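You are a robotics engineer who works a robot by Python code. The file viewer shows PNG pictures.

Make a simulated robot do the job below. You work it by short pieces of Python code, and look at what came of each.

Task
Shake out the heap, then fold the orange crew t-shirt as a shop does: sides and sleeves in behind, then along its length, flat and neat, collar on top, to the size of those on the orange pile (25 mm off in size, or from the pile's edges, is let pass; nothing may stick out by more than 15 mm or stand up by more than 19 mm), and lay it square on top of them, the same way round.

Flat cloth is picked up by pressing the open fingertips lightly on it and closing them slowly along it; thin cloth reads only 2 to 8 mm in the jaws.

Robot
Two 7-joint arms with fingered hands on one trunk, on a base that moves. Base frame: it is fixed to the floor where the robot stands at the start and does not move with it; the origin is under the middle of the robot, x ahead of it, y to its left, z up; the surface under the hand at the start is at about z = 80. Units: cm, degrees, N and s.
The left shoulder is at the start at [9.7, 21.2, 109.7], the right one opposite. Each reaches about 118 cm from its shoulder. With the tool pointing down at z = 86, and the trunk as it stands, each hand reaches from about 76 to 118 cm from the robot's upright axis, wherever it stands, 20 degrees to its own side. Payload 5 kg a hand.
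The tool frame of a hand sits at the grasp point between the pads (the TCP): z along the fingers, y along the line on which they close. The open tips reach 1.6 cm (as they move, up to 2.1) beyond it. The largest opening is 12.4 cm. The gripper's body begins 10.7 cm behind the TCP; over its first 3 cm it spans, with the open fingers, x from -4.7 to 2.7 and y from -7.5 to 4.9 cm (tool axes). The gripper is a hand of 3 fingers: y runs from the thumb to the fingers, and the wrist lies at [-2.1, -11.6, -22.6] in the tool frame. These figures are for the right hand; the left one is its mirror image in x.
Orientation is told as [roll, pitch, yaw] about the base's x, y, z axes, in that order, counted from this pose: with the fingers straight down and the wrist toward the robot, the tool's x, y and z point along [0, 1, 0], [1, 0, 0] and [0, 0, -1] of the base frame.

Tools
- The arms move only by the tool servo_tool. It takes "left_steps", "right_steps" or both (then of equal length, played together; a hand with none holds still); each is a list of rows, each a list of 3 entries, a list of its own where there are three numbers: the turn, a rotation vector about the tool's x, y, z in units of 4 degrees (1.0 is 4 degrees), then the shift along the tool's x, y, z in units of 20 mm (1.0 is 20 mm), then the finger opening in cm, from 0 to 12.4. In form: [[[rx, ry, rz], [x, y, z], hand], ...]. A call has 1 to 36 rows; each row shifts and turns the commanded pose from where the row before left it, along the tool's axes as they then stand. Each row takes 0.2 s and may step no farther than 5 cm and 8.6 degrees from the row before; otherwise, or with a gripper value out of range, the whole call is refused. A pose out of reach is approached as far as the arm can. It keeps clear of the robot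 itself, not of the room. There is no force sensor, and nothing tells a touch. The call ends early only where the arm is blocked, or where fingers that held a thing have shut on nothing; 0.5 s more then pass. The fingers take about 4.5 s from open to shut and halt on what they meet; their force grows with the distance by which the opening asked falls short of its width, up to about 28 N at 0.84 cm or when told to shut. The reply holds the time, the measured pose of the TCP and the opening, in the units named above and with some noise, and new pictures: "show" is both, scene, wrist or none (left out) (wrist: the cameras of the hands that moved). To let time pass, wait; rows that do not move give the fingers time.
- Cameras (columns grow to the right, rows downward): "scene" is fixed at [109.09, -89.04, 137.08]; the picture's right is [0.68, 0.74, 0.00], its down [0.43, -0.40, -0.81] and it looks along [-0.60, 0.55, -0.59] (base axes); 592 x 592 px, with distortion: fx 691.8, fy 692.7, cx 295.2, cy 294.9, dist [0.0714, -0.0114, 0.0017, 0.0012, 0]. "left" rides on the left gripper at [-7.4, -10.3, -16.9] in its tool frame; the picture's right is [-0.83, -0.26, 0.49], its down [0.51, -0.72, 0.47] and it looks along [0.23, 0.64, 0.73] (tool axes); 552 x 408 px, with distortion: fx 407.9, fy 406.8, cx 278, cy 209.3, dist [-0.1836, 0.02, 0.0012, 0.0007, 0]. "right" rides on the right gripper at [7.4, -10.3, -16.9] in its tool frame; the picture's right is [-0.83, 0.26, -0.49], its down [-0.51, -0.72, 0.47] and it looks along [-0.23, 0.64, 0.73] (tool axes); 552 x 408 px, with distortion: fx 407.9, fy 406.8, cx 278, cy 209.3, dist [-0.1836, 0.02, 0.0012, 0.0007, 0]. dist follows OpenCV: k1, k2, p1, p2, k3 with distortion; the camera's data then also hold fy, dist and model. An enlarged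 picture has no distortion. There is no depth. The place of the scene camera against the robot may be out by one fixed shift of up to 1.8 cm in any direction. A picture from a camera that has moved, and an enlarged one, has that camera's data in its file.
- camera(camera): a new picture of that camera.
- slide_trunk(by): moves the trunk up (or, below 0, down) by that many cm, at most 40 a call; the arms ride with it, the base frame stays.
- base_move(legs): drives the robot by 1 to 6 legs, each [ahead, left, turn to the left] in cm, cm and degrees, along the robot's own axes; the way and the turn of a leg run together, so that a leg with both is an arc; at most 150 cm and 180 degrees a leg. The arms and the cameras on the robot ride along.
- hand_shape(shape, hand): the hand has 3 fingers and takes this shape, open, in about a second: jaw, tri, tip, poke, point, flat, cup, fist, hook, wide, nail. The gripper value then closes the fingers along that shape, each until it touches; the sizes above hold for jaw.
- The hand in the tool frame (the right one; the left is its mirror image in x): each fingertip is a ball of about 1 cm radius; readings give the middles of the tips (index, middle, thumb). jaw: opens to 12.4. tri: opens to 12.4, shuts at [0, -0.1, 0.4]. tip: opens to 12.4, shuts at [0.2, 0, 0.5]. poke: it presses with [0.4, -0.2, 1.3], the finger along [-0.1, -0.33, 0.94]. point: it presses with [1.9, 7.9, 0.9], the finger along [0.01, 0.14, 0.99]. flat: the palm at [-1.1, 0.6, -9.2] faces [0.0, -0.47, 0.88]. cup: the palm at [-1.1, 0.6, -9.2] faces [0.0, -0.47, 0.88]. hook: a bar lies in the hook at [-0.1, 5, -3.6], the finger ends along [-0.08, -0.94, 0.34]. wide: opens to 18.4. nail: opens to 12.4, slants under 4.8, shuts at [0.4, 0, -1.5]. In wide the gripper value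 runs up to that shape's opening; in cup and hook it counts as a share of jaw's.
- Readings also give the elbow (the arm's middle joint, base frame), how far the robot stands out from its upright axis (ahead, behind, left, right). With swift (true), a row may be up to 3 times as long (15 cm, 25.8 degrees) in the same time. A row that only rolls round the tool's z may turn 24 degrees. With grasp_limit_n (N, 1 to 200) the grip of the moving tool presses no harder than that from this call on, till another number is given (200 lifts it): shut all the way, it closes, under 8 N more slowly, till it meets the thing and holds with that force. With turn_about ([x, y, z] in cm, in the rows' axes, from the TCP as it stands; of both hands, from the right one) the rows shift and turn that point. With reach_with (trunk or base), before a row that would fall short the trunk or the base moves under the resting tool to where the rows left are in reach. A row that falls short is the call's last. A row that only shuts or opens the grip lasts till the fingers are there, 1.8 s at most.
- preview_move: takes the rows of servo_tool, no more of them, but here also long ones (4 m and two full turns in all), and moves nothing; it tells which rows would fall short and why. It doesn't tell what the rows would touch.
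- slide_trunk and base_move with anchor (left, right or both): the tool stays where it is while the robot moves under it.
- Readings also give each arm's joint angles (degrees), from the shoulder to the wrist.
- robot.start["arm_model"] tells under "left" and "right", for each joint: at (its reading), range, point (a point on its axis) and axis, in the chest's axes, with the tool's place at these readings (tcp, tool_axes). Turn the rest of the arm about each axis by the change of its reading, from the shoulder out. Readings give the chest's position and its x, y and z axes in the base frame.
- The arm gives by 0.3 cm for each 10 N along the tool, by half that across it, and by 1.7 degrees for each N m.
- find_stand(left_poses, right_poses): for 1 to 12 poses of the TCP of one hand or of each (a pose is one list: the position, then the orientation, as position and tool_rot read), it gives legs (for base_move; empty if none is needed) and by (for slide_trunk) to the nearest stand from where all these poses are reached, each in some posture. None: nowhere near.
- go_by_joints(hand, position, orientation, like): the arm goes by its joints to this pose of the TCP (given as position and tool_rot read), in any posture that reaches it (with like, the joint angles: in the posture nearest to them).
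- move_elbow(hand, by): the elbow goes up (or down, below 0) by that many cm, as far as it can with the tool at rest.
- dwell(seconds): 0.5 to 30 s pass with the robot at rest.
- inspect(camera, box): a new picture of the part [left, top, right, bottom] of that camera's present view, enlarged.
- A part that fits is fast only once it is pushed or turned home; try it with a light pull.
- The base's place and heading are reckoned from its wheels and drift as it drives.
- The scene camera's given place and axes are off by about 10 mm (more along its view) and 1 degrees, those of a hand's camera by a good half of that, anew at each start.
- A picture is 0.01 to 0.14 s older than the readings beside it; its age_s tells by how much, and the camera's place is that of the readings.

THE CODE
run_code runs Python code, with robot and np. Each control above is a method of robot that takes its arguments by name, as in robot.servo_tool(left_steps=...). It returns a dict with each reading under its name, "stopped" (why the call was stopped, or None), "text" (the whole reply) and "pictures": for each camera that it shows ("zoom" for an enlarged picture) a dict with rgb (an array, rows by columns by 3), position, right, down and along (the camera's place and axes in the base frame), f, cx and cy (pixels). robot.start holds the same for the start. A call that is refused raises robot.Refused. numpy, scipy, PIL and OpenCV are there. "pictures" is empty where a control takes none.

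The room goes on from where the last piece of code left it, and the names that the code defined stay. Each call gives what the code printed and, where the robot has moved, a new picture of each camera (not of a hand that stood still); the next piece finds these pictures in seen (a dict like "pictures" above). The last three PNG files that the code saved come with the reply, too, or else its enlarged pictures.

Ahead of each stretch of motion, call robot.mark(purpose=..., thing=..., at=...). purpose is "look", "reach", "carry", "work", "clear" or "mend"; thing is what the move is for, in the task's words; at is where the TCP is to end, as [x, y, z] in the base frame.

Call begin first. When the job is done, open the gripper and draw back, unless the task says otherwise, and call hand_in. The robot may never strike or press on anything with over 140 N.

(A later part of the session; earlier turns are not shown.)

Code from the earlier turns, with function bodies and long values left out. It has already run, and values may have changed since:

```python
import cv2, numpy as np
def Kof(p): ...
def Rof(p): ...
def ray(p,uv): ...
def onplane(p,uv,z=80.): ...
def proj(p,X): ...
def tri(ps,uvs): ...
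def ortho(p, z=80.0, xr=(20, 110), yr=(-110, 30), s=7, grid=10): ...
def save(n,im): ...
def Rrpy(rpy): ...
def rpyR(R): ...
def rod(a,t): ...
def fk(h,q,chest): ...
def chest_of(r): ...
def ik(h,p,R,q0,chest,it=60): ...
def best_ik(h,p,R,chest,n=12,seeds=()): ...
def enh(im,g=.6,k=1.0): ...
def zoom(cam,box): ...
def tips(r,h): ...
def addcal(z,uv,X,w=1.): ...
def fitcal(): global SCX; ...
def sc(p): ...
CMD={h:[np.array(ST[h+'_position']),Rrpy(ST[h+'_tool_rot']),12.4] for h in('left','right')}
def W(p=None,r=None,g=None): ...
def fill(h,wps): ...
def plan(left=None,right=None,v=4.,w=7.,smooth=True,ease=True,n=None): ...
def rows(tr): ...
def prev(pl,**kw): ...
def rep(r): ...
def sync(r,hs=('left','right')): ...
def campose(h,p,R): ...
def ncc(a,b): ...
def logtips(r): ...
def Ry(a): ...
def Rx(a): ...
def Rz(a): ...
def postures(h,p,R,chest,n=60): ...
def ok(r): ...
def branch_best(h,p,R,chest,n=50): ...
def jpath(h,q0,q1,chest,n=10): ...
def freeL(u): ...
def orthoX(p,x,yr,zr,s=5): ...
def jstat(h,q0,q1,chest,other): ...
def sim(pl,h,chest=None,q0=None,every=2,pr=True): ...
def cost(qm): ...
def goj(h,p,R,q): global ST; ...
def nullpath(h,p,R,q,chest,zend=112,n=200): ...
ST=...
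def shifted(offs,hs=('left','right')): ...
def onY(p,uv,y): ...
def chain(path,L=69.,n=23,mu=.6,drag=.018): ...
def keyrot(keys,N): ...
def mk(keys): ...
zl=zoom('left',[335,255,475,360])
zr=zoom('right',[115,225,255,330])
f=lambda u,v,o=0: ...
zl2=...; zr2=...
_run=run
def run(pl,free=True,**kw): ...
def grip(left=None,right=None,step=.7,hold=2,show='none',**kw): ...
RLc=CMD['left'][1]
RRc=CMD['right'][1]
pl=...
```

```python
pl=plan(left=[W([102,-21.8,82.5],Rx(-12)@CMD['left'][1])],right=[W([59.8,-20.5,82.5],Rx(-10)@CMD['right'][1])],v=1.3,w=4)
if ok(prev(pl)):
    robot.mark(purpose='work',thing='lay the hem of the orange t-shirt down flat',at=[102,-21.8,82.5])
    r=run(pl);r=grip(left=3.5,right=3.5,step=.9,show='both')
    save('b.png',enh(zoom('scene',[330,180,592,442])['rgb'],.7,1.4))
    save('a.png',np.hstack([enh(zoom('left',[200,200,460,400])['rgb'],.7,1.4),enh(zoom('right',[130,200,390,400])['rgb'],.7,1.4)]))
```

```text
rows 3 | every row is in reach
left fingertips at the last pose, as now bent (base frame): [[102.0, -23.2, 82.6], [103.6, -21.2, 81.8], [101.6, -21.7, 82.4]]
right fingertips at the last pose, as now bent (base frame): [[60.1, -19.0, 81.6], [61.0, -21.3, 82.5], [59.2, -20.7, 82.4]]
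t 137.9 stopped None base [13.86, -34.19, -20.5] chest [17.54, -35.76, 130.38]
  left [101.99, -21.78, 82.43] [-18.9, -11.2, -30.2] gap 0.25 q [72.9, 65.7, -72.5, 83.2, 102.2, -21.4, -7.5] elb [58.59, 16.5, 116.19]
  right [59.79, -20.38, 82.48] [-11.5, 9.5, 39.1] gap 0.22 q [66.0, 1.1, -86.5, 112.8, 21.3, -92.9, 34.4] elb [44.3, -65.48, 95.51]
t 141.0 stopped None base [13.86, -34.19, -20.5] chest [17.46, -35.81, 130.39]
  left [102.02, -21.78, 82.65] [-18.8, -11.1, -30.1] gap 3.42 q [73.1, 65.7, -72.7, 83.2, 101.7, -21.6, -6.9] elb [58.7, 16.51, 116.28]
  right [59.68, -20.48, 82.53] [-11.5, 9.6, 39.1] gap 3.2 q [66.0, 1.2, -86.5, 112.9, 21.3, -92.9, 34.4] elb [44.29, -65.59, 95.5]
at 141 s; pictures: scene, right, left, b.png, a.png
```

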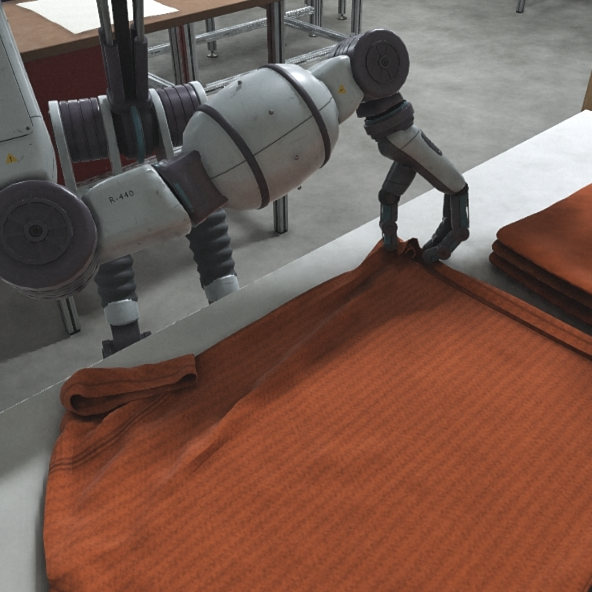

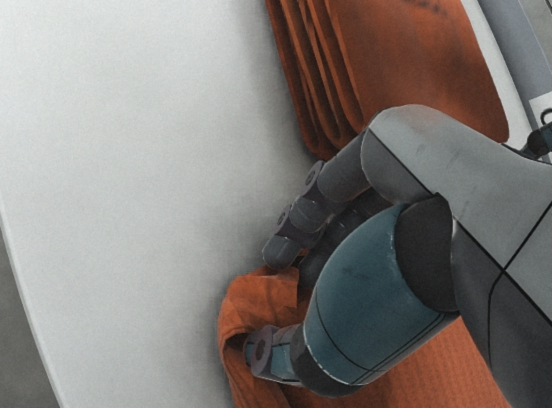

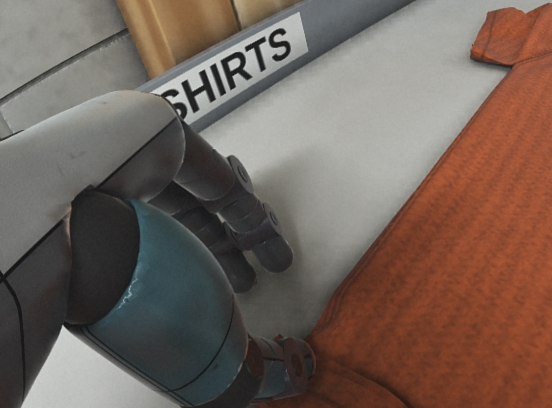

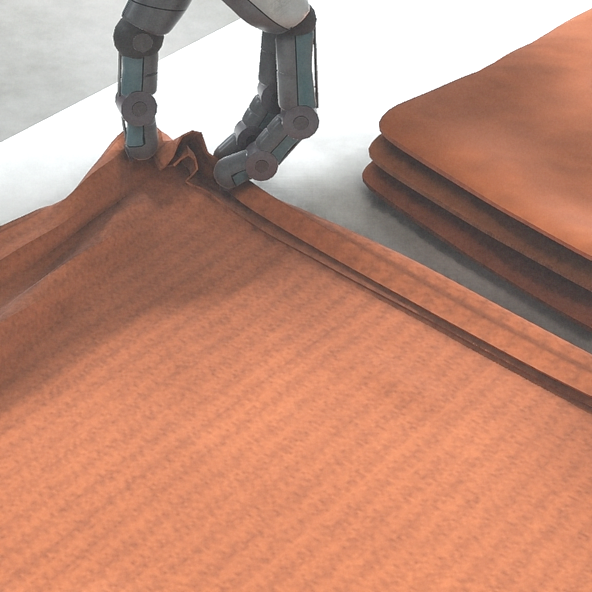

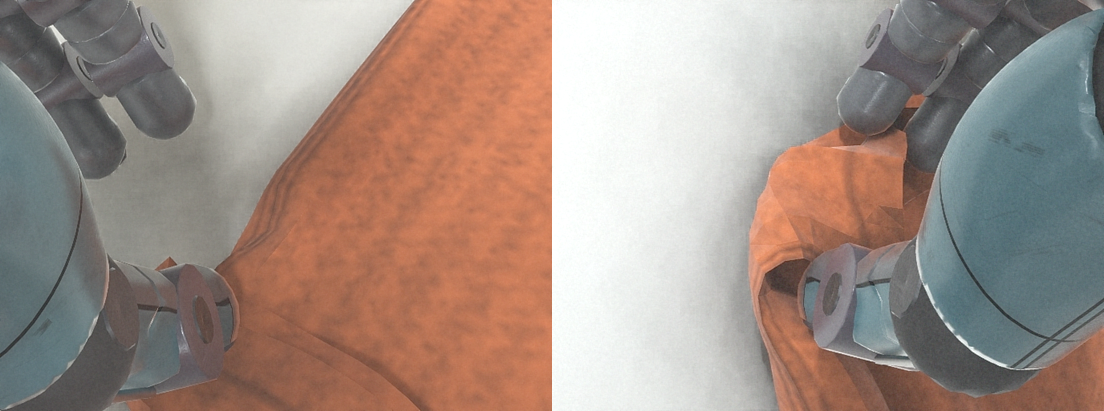

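```python
sync(ST)
for h,p,r_,T in(('left',[92,-58,104],[0,0,-48],[[100,-76,80],[112,-62,81],[86,-86,80],[104,-52,80]]),('right',[57,-80,100],[0,5,45],[[59,-75,81],[52,-60,81],[72,-86,80],[50,-70,81]])):
    print(h,proj(campose(h,p,Rrpy(r_)),T).round().tolist())
pl=plan(left=[W(CMD['left'][0]+[0,0,6],None,4),W([98,-38,99],[-8,-5,-40]),W([92,-58,104],[0,0,-48])],right=[W(CMD['right'][0]+[0,0,6],None,4),W([59,-45,99],[-4,6,44]),W([57,-78,100],[0,3,45])],v=4)
o=sim(pl,'right',chest_of(ST),every=3)
if ok(prev(pl)):
    robot.mark(purpose='mend',thing='shoulders of the orange t-shirt, to hang its hem open',at=[92,-58,104])
    r=run(pl,show='both');PC=r['pictures']
    save('a.png',ortho(PC['left'],80.5,(60,126),(-105,-40),11,5));save('b.png',ortho(sc(PC['scene']),80.5,(44,105),(-90,-10),10,5))
```

```text
left [[373.0, 201.0], [249.0, 285.0], [506.0, 138.0], [275.0, 386.0]]
right [[187.0, 286.0], [75.0, 159.0], [327.0, 348.0], [77.0, 259.0]]
0 [ 60. -20.  83.] [ 66.   1. -86. 113.  21. -93.  34.] e 0.0 elb [ 44. -66.  96.]
3 [ 60. -21.  91.] [  69.   -0.  -81.  118.   27. -100.   34.] e 0.0 elb [ 47. -65.  98.]
6 [ 59. -31.  96.] [  71.   11.  -71.  128.   37. -100.   30.] e 0.0 elb [ 45. -74.  99.]
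9 [ 59. -44.  99.] [ 70.  27. -60. 135.  50. -93.  21.] e 0.0 elb [ 37. -86. 102.]
12 [ 59. -54.  99.] [ 67.  41. -51. 136.  61. -86.  11.] e 0.0 elb [ 28. -94. 105.]
15 [ 58. -65. 100.] [ 63.  55. -43. 132.  73. -77.  -2.] e 0.0 elb [ 19. -99. 109.]
18 [ 57. -76. 100.] [ 58.  66. -36. 125.  86. -71. -18.] e 0.0 elb [  11. -102.  114.]
19 [ 57. -78. 100.] [ 58.  67. -36. 123.  88. -70. -21.] e 0.0 elb [  10. -102.  115.]
rows 19 | every row is in reach
left fingertips at the last pose, as now bent (base frame): [[93.1, -60.6, 103.5], [95.0, -58.9, 103.5], [90.0, -55.7, 103.5]]
right fingertips at the last pose, as now bent (base frame): [[58.3, -75.5, 99.3], [60.0, -77.2, 99.3], [55.0, -80.1, 99.7]]
t 145.3 stopped None base [13.86, -34.19, -20.5] chest [17.57, -35.79, 130.3]
  left [91.95, -57.92, 103.93] [-0.1, -0.3, -47.7] gap 3.96 q [101.4, 37.7, -79.4, 96.2, 62.5, -63.0, 34.1] elb [72.93, -5.5, 123.0]
  right [57.03, -78.02, 99.98] [-0.2, 2.8, 44.8] gap 3.78 q [60.9, 69.0, -39.9, 123.4, 88.6, -67.5, -20.9] elb [10.1, -102.4, 116.4]
at 145 s; pictures: scene, right, left, a.png, b.png
```

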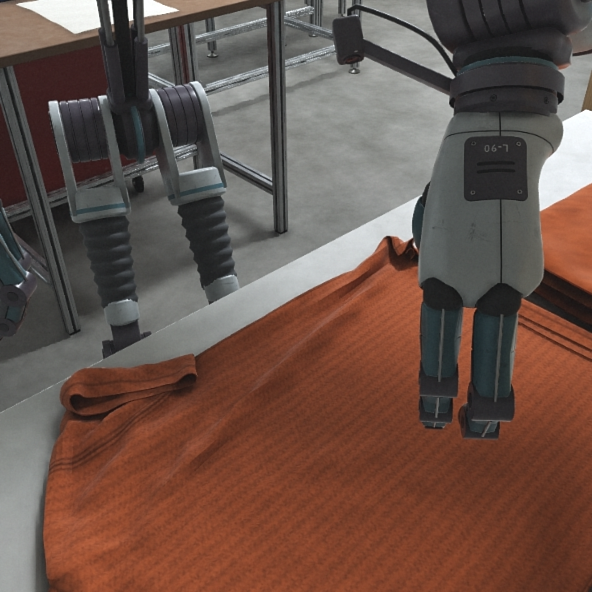

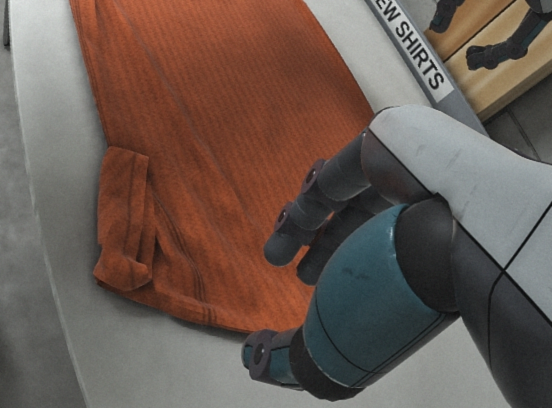

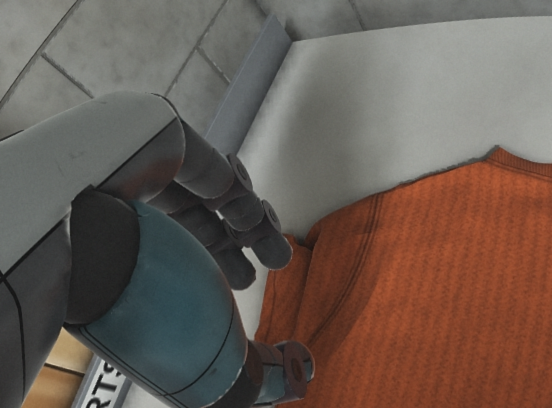

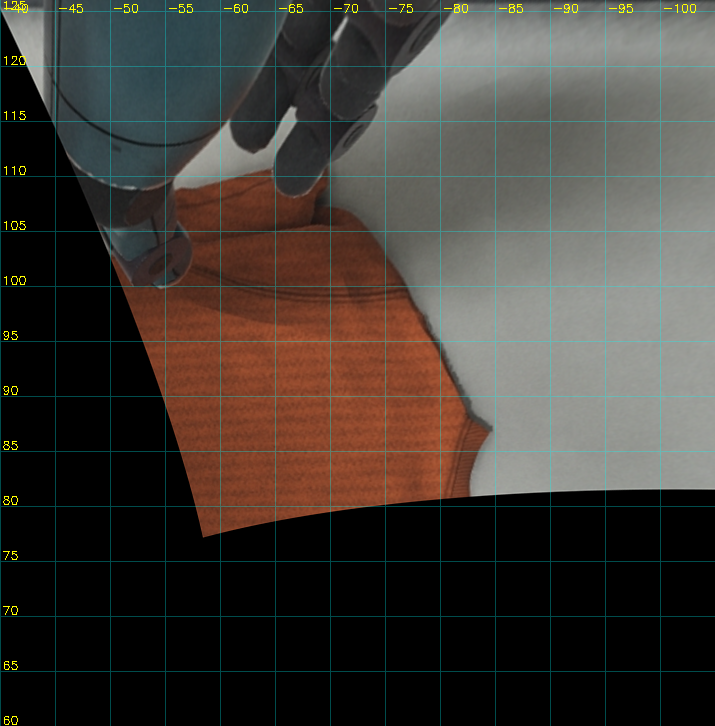

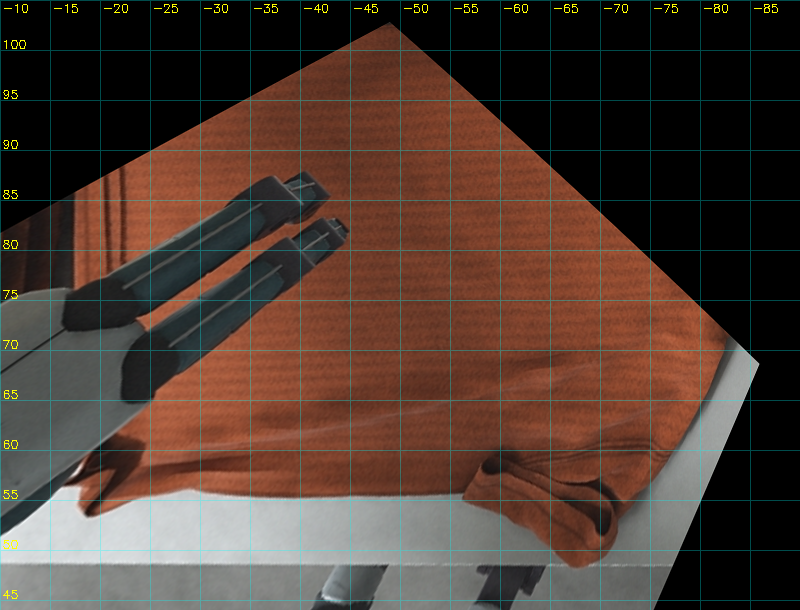

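```python
save('a.png',ortho(PC['right'],80.5,(44,90),(-92,-30),13,5))
def edgepinch(P,inward_az,depth):
    return np.array(P,float)+depth*np.array([np.cos(np.radians(inward_az)),np.sin(np.radians(inward_az)),0])
gl=edgepinch([99.5,-77.1,81.55],120,.8);gr=edgepinch([60.2,-77,81.55],58,.8);print(gl,gr)
pl=plan(left=[W(gl+[-1,1,7],[0,-4,-56],3.6),W(gl,[0,-4,-58],3.5)],right=[W(gr+[0,0,7],[0,0,56],3.6),W(gr,[0,0,58],3.5)],v=3)
o=sim(pl,'left',chest_of(ST),every=3);o=sim(pl,'right',chest_of(ST),every=3);prev(pl)
```

```text
[ 99.1        -76.40717968  81.55      ] [ 60.62393541 -76.32156152  81.55      ]
0 [ 92. -58. 104.] [101.  38. -79.  96.  62. -63.  34.] e 0.0 elb [ 73.  -6. 123.]
3 [ 94. -66. 100.] [100.  28. -81.  85.  61. -58.  30.] e 0.0 elb [ 74. -13. 121.]
6 [ 96. -72.  95.] [ 97.  20. -82.  72.  61. -52.  24.] e 0.0 elb [ 73. -20. 119.]
9 [ 98. -75.  88.] [ 94.  14. -82.  60.  64. -44.  15.] e 0.0 elb [ 72. -25. 115.]
12 [ 99. -76.  82.] [ 90.  10. -82.  50.  68. -39.   5.] e 0.0 elb [ 70. -28. 112.]
0 [ 57. -78. 100.] [ 61.  69. -40. 123.  89. -67. -21.] e 0.0 elb [  10. -102.  116.]
3 [ 59. -77.  98.] [ 61.  66. -41. 121.  89. -68. -25.] e 0.0 elb [  12. -102.  114.]
6 [ 60. -77.  94.] [ 59.  63. -43. 117.  88. -66. -32.] e 0.0 elb [  13. -101.  112.]
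9 [ 61. -76.  88.] [ 56.  60. -45. 113.  88. -64. -40.] e 0.0 elb [  14. -100.  110.]
12 [ 61. -76.  82.] [ 53.  58. -47. 108.  87. -61. -46.] e 0.0 elb [ 14. -99. 107.]
rows 12 | every row is in reach
left fingertips at the last pose, as now bent (base frame): [[99.9, -79.4, 81.3], [102.0, -78.1, 81.3], [97.5, -73.8, 81.1]]
right fingertips at the last pose, as now bent (base frame): [[61.3, -73.3, 81.0], [63.5, -74.6, 81.0], [59.0, -78.8, 81.1]]
at 145 s; pictures: scene, a.png
```

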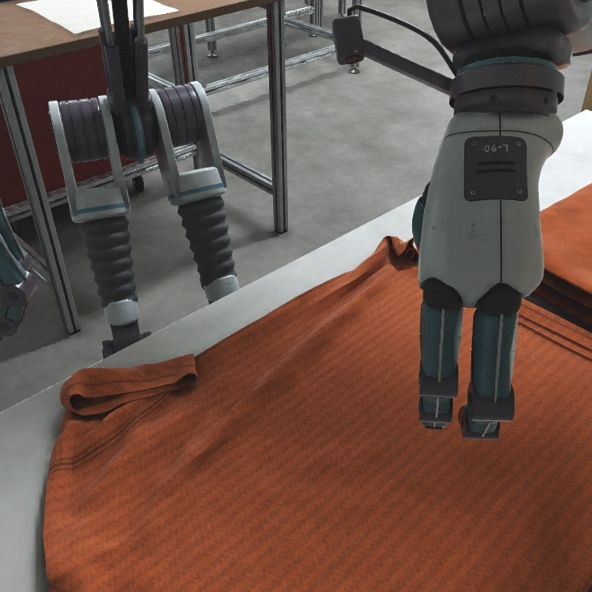

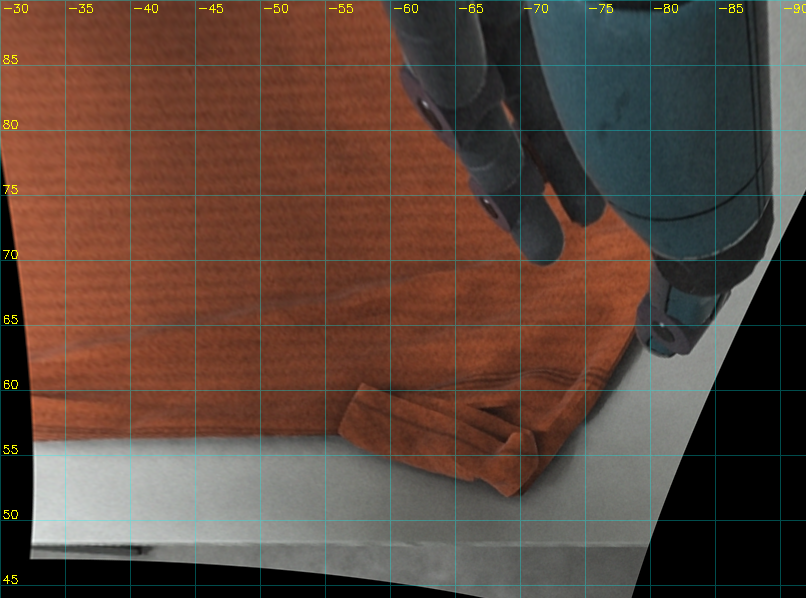

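```python
robot.mark(purpose='reach',thing='shoulders of the orange t-shirt',at=list(gl))
r=run(pl,free=False,show='wrist')
im1=np.hstack([enh(zoom('left',[200,200,460,400])['rgb'],.7,1.4),enh(zoom('right',[130,200,390,400])['rgb'],.7,1.4)])
if not r['stopped']:
    r=grip(left=0,right=0,step=.6,show='both')
    save('a.png',np.vstack([im1,np.hstack([enh(zoom('left',[200,200,460,400])['rgb'],.7,1.4),enh(zoom('right',[130,200,390,400])['rgb'],.7,1.4)])]))
    save('b.png',enh(zoom('scene',[0,390,150,540])['rgb'],.7,1.4))
```

```text
t 148.3 stopped None base [13.86, -34.19, -20.5] chest [17.41, -35.75, 130.41]
  left [99.04, -76.45, 82.03] [0.0, -3.9, -57.9] gap 3.64 q [89.7, 9.2, -80.7, 49.6, 67.0, -39.5, 4.3] elb [69.79, -28.2, 112.41]
  right [60.51, -76.23, 81.58] [-0.1, 0.0, 58.4] gap 3.49 q [52.7, 57.9, -47.3, 108.1, 86.6, -60.6, -46.6] elb [13.59, -98.69, 107.21]
t 151.3 stopped None base [13.86, -34.19, -20.5] chest [17.47, -35.8, 130.38]
  left [99.09, -76.44, 81.77] [0.1, -4.1, -57.9] gap 0.36 q [89.5, 9.4, -80.7, 49.8, 66.7, -39.0, 4.5] elb [69.8, -28.09, 112.2]
  right [60.56, -76.28, 81.54] [0.0, 0.1, 58.4] gap 0.65 q [52.7, 57.9, -47.3, 108.1, 86.6, -60.7, -46.6] elb [13.69, -98.68, 107.19]
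at 152 s; pictures: scene, right, left, a.png, b.png
```

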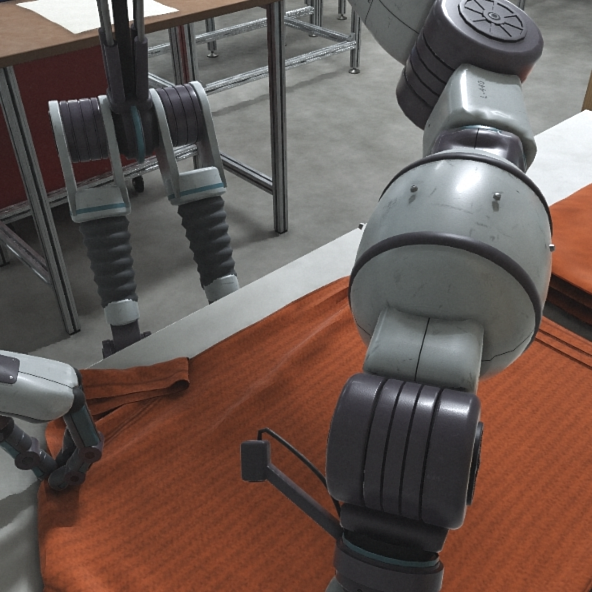

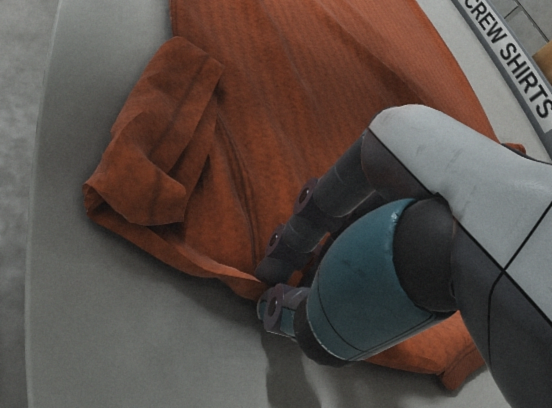

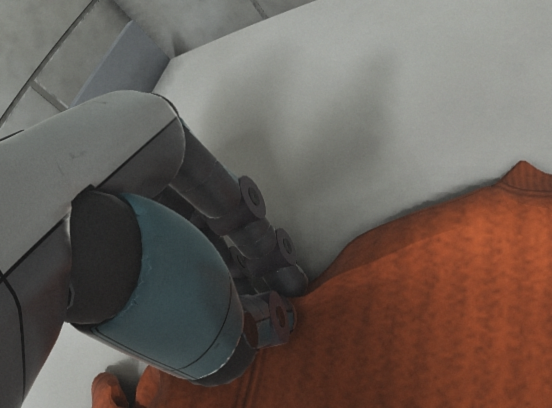

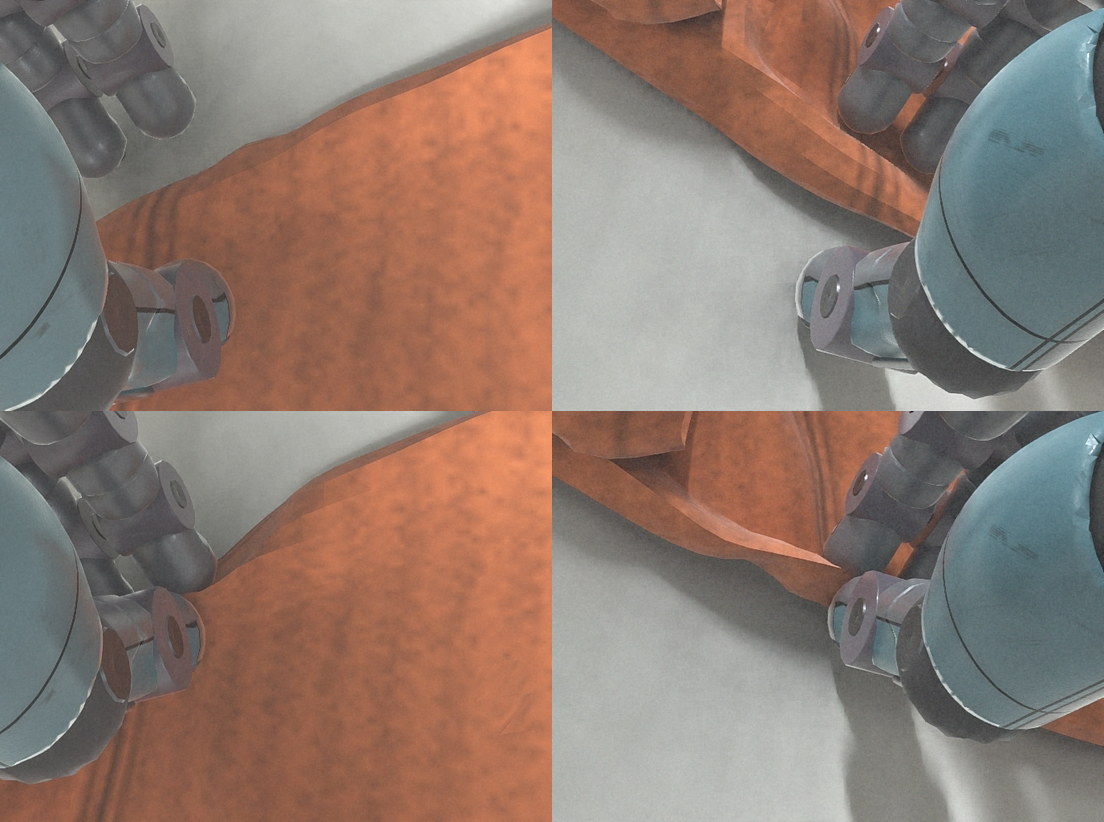

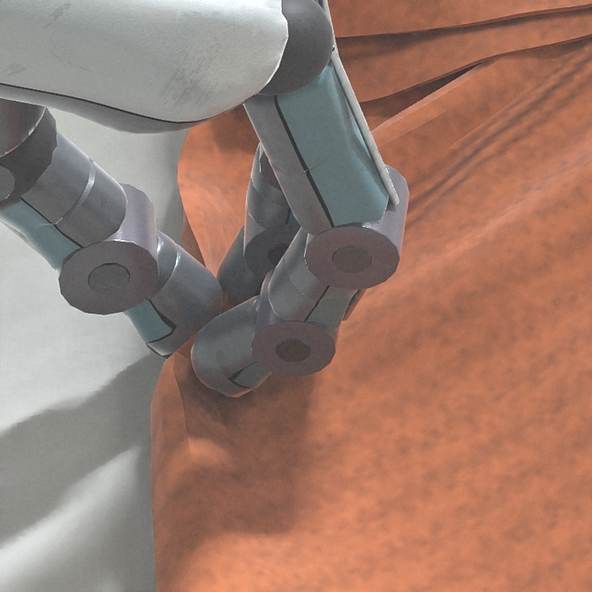

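```python
RL=CMD['left'][1];RR=CMD['right'][1]
pl=plan(left=[W([99.6,-68,92],RL),W([100.5,-43,122],Ry(-12)@RL),W([100.7,-35,152],Ry(-25)@RL)],right=[W([60.7,-68,92],RR),W([61.1,-43,122],Ry(-18)@RR),W([61.2,-35,152],Ry(-36)@RR)],v=3.8)
o=sim(pl,'left',chest_of(ST),every=5);o=sim(pl,'right',chest_of(ST),every=4)
if ok(prev(pl)):
    robot.mark(purpose='work',thing='lift the orange t-shirt by its shoulders to shake the hem open',at=[100.7,-35,152])
    r=run(pl,show='both')
```

```text
0 [ 99. -76.  82.] [ 89.   9. -81.  49.  67. -39.   4.] e 0.0 elb [ 70. -28. 112.]
5 [100. -65.  96.] [ 96.  28. -79.  75.  67. -49.  11.] e 0.0 elb [ 73. -14. 118.]
10 [100. -51. 110.] [102.  45. -75.  92.  71. -55.   9.] e 0.0 elb [ 71.   0. 125.]
15 [101. -41. 127.] [112.  53. -70.  96.  78. -63.   2.] e 0.0 elb [ 69.   7. 131.]
20 [101. -36. 146.] [124.  52. -65.  90.  82. -72.  -6.] e 0.0 elb [ 68.   6. 138.]
22 [101. -35. 152.] [129.  50. -64.  85.  82. -75.  -9.] e 0.0 elb [ 68.   5. 141.]
0 [ 61. -76.  82.] [ 53.  58. -47. 108.  87. -61. -46.] e 0.0 elb [ 14. -99. 107.]
4 [ 61. -67.  93.] [ 60.  55. -47. 121.  82. -67. -28.] e 0.0 elb [ 18. -99. 108.]
8 [ 61. -56. 105.] [ 70.  47. -47. 133.  74. -74.  -8.] e 0.0 elb [ 26. -97. 108.]
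12 [ 61. -46. 117.] [ 84.  32. -48. 138.  70. -83.   9.] e 0.0 elb [ 39. -91. 112.]
16 [ 61. -40. 130.] [ 99.  21. -45. 135.  71. -90.  18.] e 0.0 elb [ 49. -86. 122.]
20 [ 61. -36. 146.] [115.  13. -41. 126.  73. -93.  18.] e 0.0 elb [ 53. -81. 135.]
22 [ 61. -35. 152.] [120.  11. -39. 122.  74. -94.  17.] e 0.0 elb [ 53. -79. 140.]
rows 22 | every row is in reach
left fingertips at the last pose, as now bent (base frame): [[100.4, -36.4, 151.5], [102.4, -34.9, 152.6], [100.5, -34.5, 151.8]]
right fingertips at the last pose, as now bent (base frame): [[61.3, -33.4, 151.4], [62.7, -35.1, 152.7], [60.9, -35.3, 151.6]]
t 157.3 stopped None base [13.85, -34.2, -20.5] chest [17.5, -35.86, 130.22]
  left [100.58, -35.14, 152.11] [22.0, -16.4, -62.3] gap 0.0 q [130.0, 50.4, -65.2, 85.1, 83.3, -74.3, -9.2] elb [67.69, 5.2, 141.2]
  right [61.04, -34.94, 151.93] [-31.4, -18.0, 63.5] gap 0.14 q [123.0, 14.0, -41.6, 121.6, 76.0, -90.1, 17.6] elb [51.4, -80.89, 141.31]
at 157 s; pictures: scene, right, left
```

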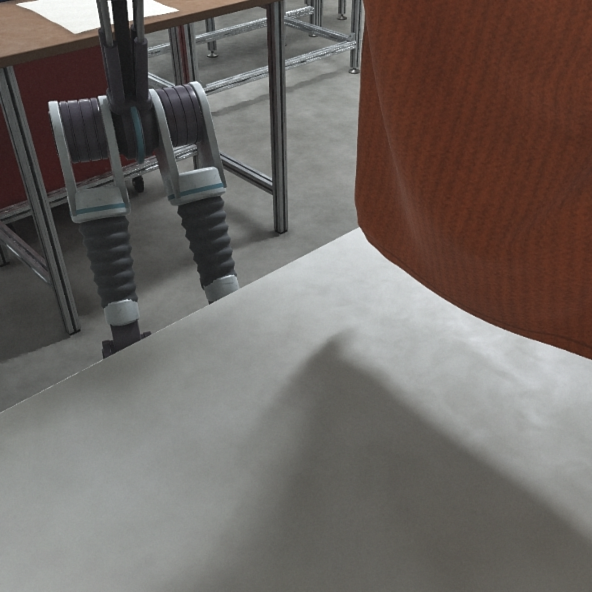

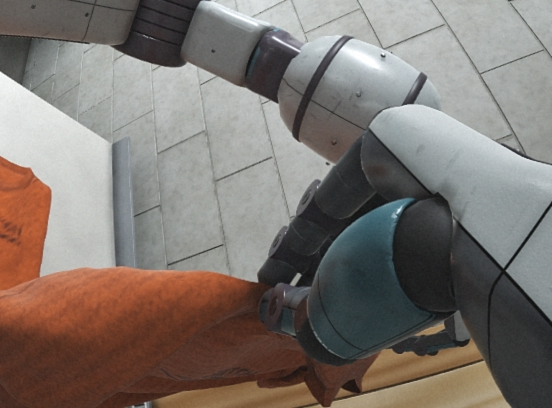

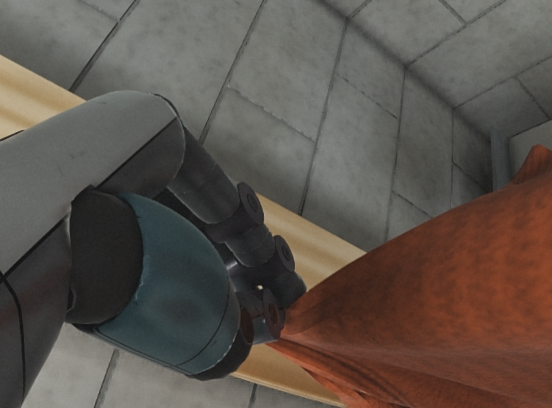

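```python
a=zoom('scene',[340,160,592,412]);save('a.png',enh(a['rgb'],.7,1.5))
save('b.png',np.hstack([enh(zoom('right',[200,260,420,408])['rgb'],.7,1.4),enh(zoom('left',[352,110,552,300])['rgb'],.7,1.4)]))
print(onY(sc(a),[(50,150),(75,205),(300,360),(590,470)],-35).round(1))
print(ST['left_fingertips'],ST['right_fingertips'])
```

```text
[[ 62.1 -35.   93.1]
 [ 64.1 -35.   90.7]
 [ 78.5 -35.   88.8]
 [ 92.7 -35.   91.2]]
[[-0.86, 0.46, 0.44], [1.49, 1.09, 0.64], [0.53, -0.28, 0.04]] [[0.73, 1.16, 0.53], [-1.49, 0.79, 0.29], [0.03, -0.55, 0.11]]
at 160 s; pictures: a.png, b.png
```

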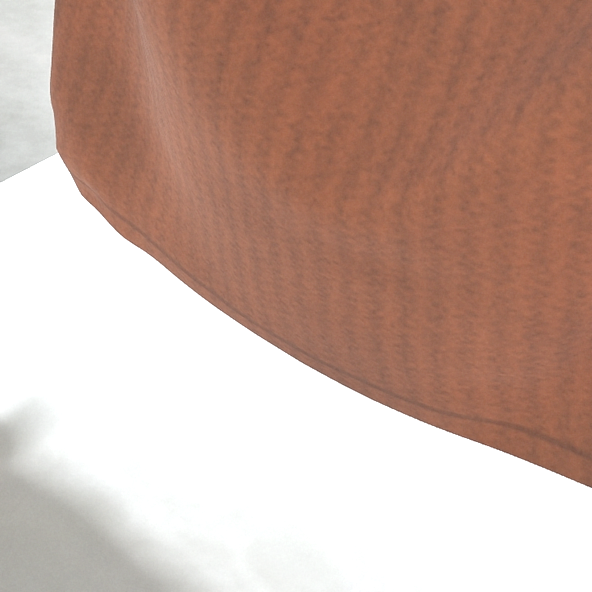

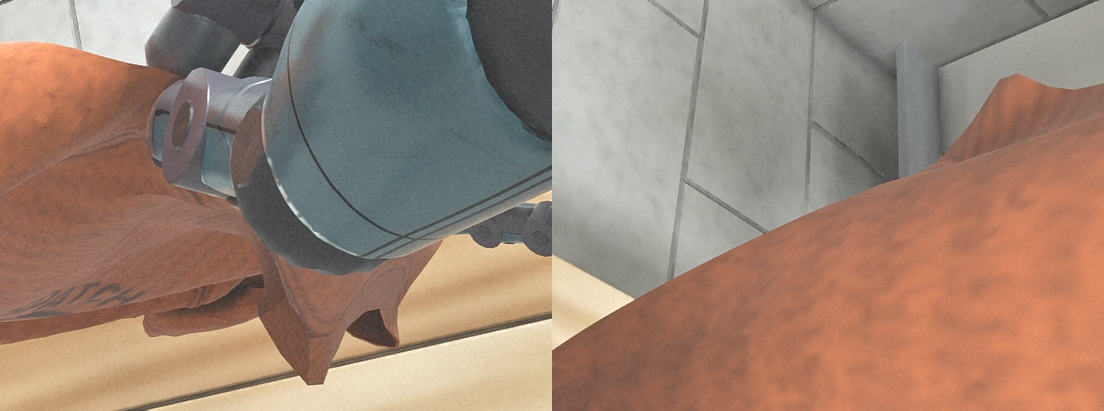

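```python
up=[0,-3,5];dn=[0,1,-3]
pl=shifted([up,up,dn,dn,up,up,dn,dn,[0,0,0],[0,0,0]])
if ok(prev(pl,swift=True)):
    robot.mark(purpose='work',thing='shake out the orange t-shirt',at=[100.7,-35,152])
    r=run(pl,swift=True,show='scene');im=enh(zoom('scene',[340,160,592,412])['rgb'],.7,1.5)
    r=robot.dwell(seconds=1.0);rep(r)
    save('a.png',np.hstack([im,enh(zoom('scene',[340,160,592,412])['rgb'],.7,1.5)]))
```

```text
rows 10 | every row is in reach
left fingertips at the last pose, as now bent (base frame): [[100.4, -35.9, 151.5], [102.6, -35.3, 152.4], [100.9, -34.6, 152.1]]
right fingertips at the last pose, as now bent (base frame): [[61.4, -33.5, 151.5], [62.6, -35.0, 152.6], [60.9, -35.4, 151.7]]
t 163.9 stopped None base [13.88, -34.18, -20.5] chest [17.58, -35.71, 130.45]
  left [100.74, -35.11, 152.03] [22.0, -16.8, -62.0] gap 0.0 q [128.8, 50.3, -64.1, 85.5, 82.4, -74.3, -8.7] elb [67.9, 5.22, 141.0]
  right [61.22, -34.8, 151.86] [-31.4, -18.0, 63.5] gap 0.14 q [122.6, 14.3, -41.9, 121.8, 75.8, -89.8, 17.6] elb [51.3, -80.99, 141.41]
t 165.0 stopped None base [13.86, -34.19, -20.5] chest [17.51, -35.79, 130.43]
  left [100.65, -35.27, 152.06] [22.0, -16.7, -62.1] gap 0.0 q [128.8, 50.3, -64.1, 85.6, 82.4, -74.3, -8.7] elb [67.91, 5.09, 141.0]
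  right [61.15, -34.92, 151.89] [-31.4, -18.1, 63.5] gap 0.14 q [122.6, 14.3, -41.9, 121.8, 75.8, -89.7, 17.6] elb [51.3, -80.99, 141.41]
at 165 s; pictures: scene, a.png
```

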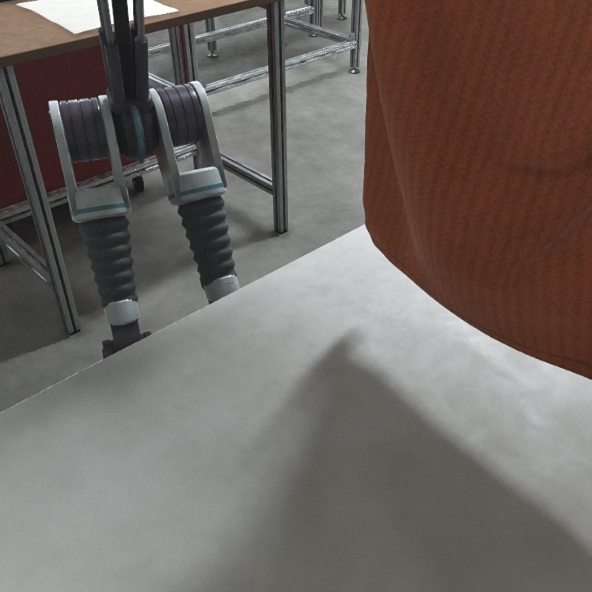

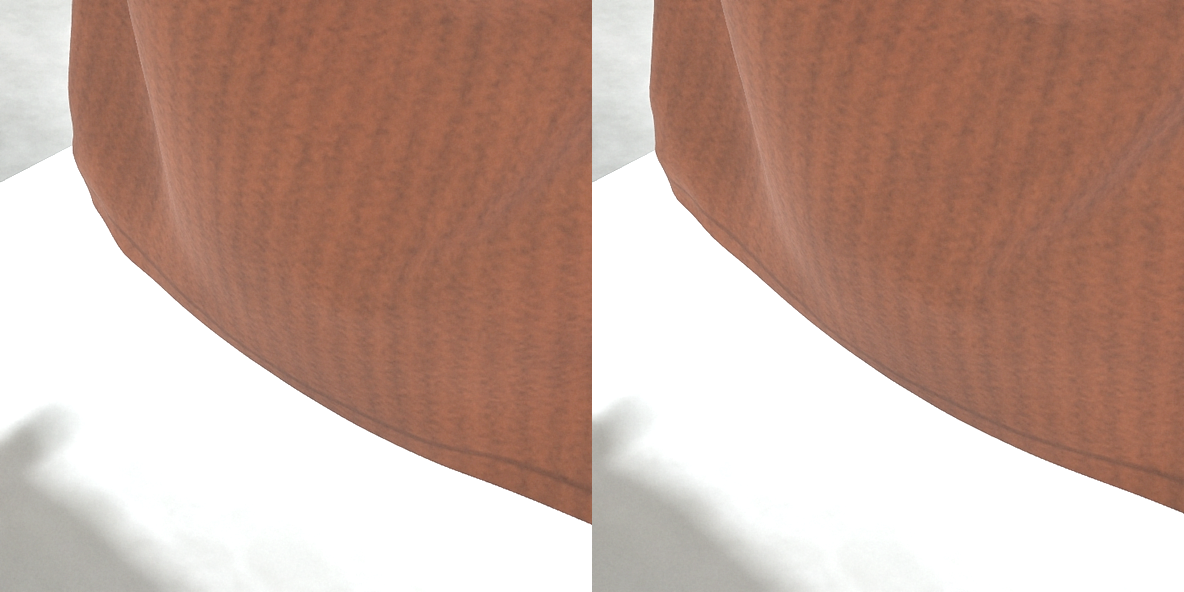

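```python
pl=plan(left=[W([100.7,-26.5,147.5],Ry(-24)@RL),W([100.7,-27,143],Ry(-22)@RL),W([100.7,-56,116],Ry(-12)@RL),W([100.7,-82,93],Ry(-6)@RL)],
        right=[W([61.2,-26.5,147.5],Ry(-35)@RR),W([61.2,-27,143],Ry(-32)@RR),W([61.2,-56,116],Ry(-14)@RR),W([61.2,-82,93],Ry(-3)@RR)],v=3.2)
o=sim(pl,'left',chest_of(ST),every=6);o=sim(pl,'right',chest_of(ST),every=6)
if ok(prev(pl)):
    robot.mark(purpose='work',thing='lay the orange t-shirt flat, face down',at=[100.7,-87,82.5])
    r=run(pl,show='both');save('b.png',ortho(sc(r['pictures']['scene']),80.5,(44,105),(-90,-10),10,5))
```

```text
0 [101. -35. 152.] [129.  50. -64.  86.  82. -74.  -9.] e 0.0 elb [ 68.   5. 141.]
6 [101. -28. 141.] [120.  62. -64.  94.  86. -69. -11.] e 0.0 elb [ 64.  13. 135.]
12 [101. -39. 129.] [113.  56. -69.  98.  78. -62.   0.] e 0.0 elb [ 68.   8. 132.]
18 [101. -54. 117.] [108.  41. -75.  91.  68. -58.  11.] e 0.0 elb [ 73.  -3. 128.]
24 [101. -68. 106.] [102.  26. -79.  78.  61. -52.  15.] e 0.0 elb [ 74. -15. 123.]
30 [101. -81.  94.] [ 97.   7. -81.  52.  62. -44.  10.] e 0.0 elb [ 71. -30. 118.]
31 [101. -82.  93.] [ 97.   5. -81.  49.  62. -43.   9.] e 0.0 elb [ 71. -32. 118.]
0 [ 61. -35. 152.] [123.  14. -42. 122.  76. -90.  18.] e 0.0 elb [ 51. -81. 141.]
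6 [ 61. -28. 141.] [118.   8. -52. 127.  67. -88.  28.] e 0.0 elb [ 55. -77. 137.]
12 [ 61. -39. 129.] [103.  24. -52. 136.  70. -84.  21.] e 0.0 elb [ 48. -88. 125.]
18 [ 61. -54. 117.] [ 86.  47. -47. 136.  80. -74.  -1.] e 0.0 elb [ 31. -98. 117.]
24 [ 61. -68. 106.] [ 71.  61. -46. 128.  88. -65. -24.] e 0.0 elb [  17. -102.  115.]
30 [ 61. -81.  94.] [ 63.  66. -47. 111.  97. -63. -47.] e 0.0 elb [  12. -102.  115.]
31 [ 61. -82.  93.] [ 62.  66. -47. 110.  98. -63. -49.] e 0.0 elb [  12. -102.  115.]
rows 31 | every row is in reach
left fingertips at the last pose, as now bent (base frame): [[100.0, -82.7, 92.5], [102.5, -82.1, 92.6], [100.8, -81.4, 93.0]]
right fingertips at the last pose, as now bent (base frame): [[61.2, -80.7, 92.5], [62.8, -82.2, 92.8], [60.8, -82.5, 92.9]]
t 174.2 stopped None base [13.86, -34.19, -20.5] chest [17.55, -35.78, 130.37]
  left [100.49, -81.91, 92.9] [5.5, -7.3, -58.9] gap 0.0 q [96.8, 5.7, -81.1, 50.0, 62.3, -42.6, 9.0] elb [70.69, -31.6, 117.91]
  right [61.05, -82.14, 92.98] [-2.5, -1.5, 57.6] gap 0.14 q [69.3, 68.2, -56.5, 109.9, 100.3, -59.1, -49.0] elb [12.3, -102.69, 117.3]
at 174 s; pictures: scene, right, left, b.png
```

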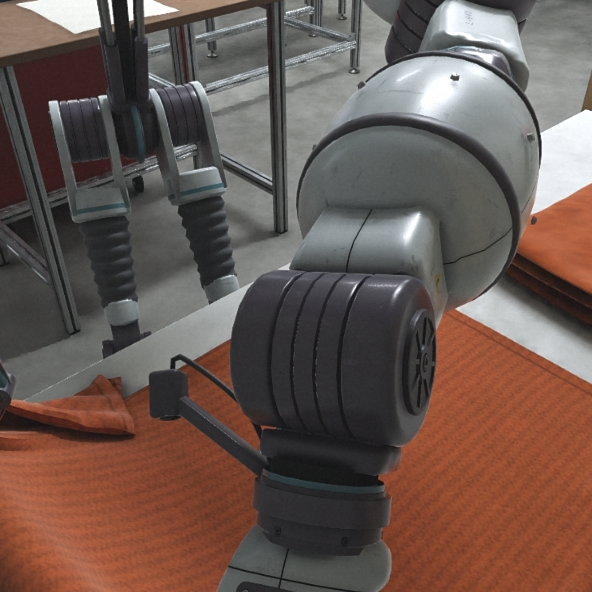

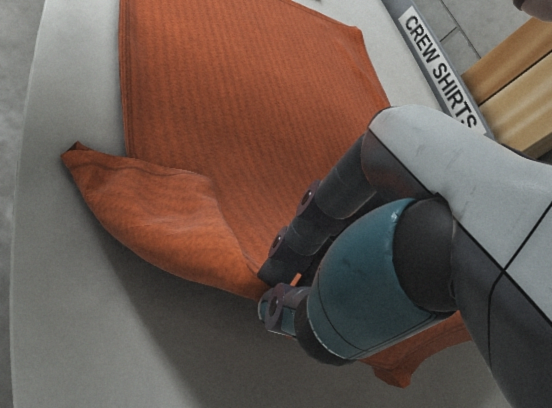

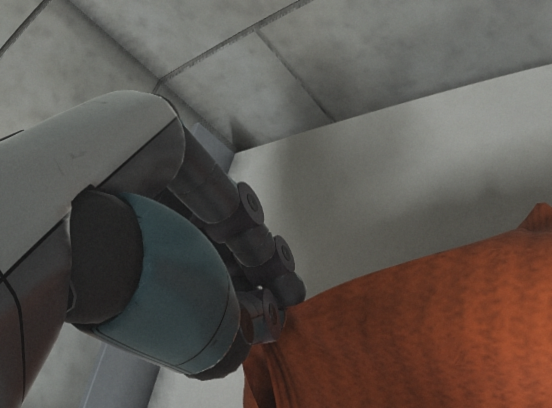

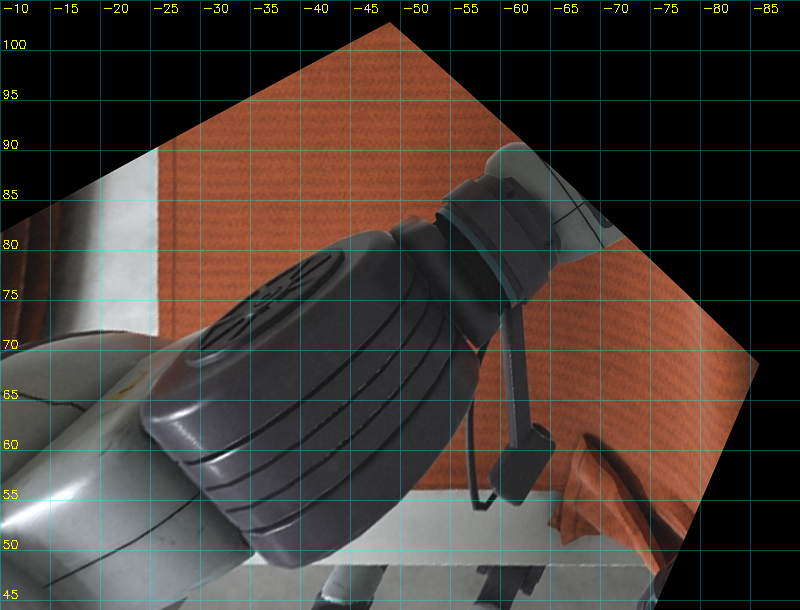

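```python
PD=r['pictures']
def onX(p,uv,x):
    r=ray(p,uv);o=np.array(p['position']);return o+r*((x-o[0])/r[:,0])[:,None]
for z in(84,86,88,90,92):print(z,onplane(PD['right'],[(406,386)],z).round(1),onplane(PD['left'],[(543,204)],z).round(1))
save('a.png',np.hstack([enh(zoom('right',[332,260,552,408])['rgb'],.7,1.4),enh(zoom('left',[352,160,552,308])['rgb'],.7,1.4)]))
```

```text
84 [[ 78.4 -89.   84. ]] [[ 88.5 -90.9  84. ]]
86 [[ 76.1 -88.8  86. ]] [[ 88.3 -89.6  86. ]]
88 [[ 73.7 -88.6  88. ]] [[ 88.1 -88.4  88. ]]
90 [[ 71.3 -88.5  90. ]] [[ 88.  -87.1  90. ]]
92 [[ 68.9 -88.3  92. ]] [[ 87.8 -85.9  92. ]]
at 175 s; pictures: a.png
```

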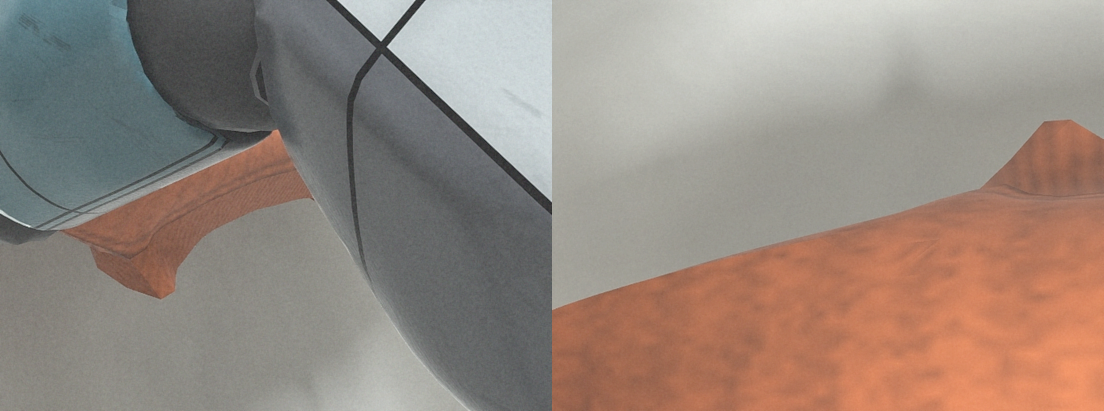

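```python
RL2=Rx(-10)@Ry(-10)@RL
pl=plan(left=[W([100.7,-87.3,90],RL2),W([100.7,-88,86.5],RL2),W([100.7,-87.8,82.8],RL2)],right=[W([61.1,-87.3,90],RR),W([61.1,-88,86.5],RR),W([61.1,-87.8,82.4],RR)],v=1.8)
o=sim(pl,'left',chest_of(ST),every=3);o=sim(pl,'right',chest_of(ST),every=3);print(o[-1][2].round())
if ok(prev(pl)):
    r=run(pl,show='both');save('b.png',ortho(sc(r['pictures']['scene']),80.5,(44,105),(-90,-10),10,5))
```

```text
0 [100. -82.  93.] [ 97.   6. -81.  50.  62. -43.   9.] e 0.0 elb [ 71. -32. 118.]
3 [101. -86.  91.] [ 94.   2. -80.  44.  59. -33.  11.] e 0.0 elb [ 69. -34. 116.]
6 [101. -88.  87.] [ 91.  -2. -80.  38.  60. -26.   8.] e 0.0 elb [ 67. -37. 114.]
9 [101. -88.  83.] [ 89.  -4. -80.  32.  63. -22.   2.] e 0.0 elb [ 66. -38. 112.]
0 [ 61. -82.  93.] [ 69.  68. -57. 110. 100. -59. -49.] e 0.0 elb [  12. -103.  117.]
3 [ 61. -87.  91.] [ 69.  68. -57. 103. 103. -62. -55.] e 0.0 elb [  13. -103.  117.]
6 [ 61. -88.  87.] [ 67.  66. -58.  99. 103. -61. -59.] e 0.0 elb [  13. -102.  115.]
9 [ 61. -88.  82.] [ 65.  65. -59.  97. 103. -59. -62.] e 0.0 elb [  13. -102.  114.]
[[  15.  -48.  130.]
 [  12.  -56.  130.]
 [  11.  -70.  125.]
 [  13. -102.  114.]
 [  27. -103.  110.]
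 [  57.  -99.  105.]
 [  59.  -96.  101.]]
rows 9 | every row is in reach
left fingertips at the last pose, as now bent (base frame): [[100.2, -88.6, 82.5], [102.6, -87.9, 82.7], [100.9, -87.2, 82.8]]
right fingertips at the last pose, as now bent (base frame): [[61.3, -86.4, 81.9], [62.9, -87.9, 82.1], [61.0, -88.2, 82.3]]
t 177.5 stopped None base [13.86, -34.19, -20.5] chest [17.52, -35.8, 130.4]
  left [100.69, -87.77, 82.85] [3.2, -17.5, -57.7] gap 0.0 q [88.5, -4.0, -77.7, 31.9, 62.2, -23.1, 0.9] elb [65.49, -38.29, 111.81]
  right [61.25, -87.78, 82.47] [-0.3, -0.2, 58.2] gap 0.14 q [64.2, 64.5, -58.3, 96.8, 102.5, -58.6, -62.1] elb [13.5, -101.49, 113.71]
at 178 s; pictures: scene, right, left, b.png
```

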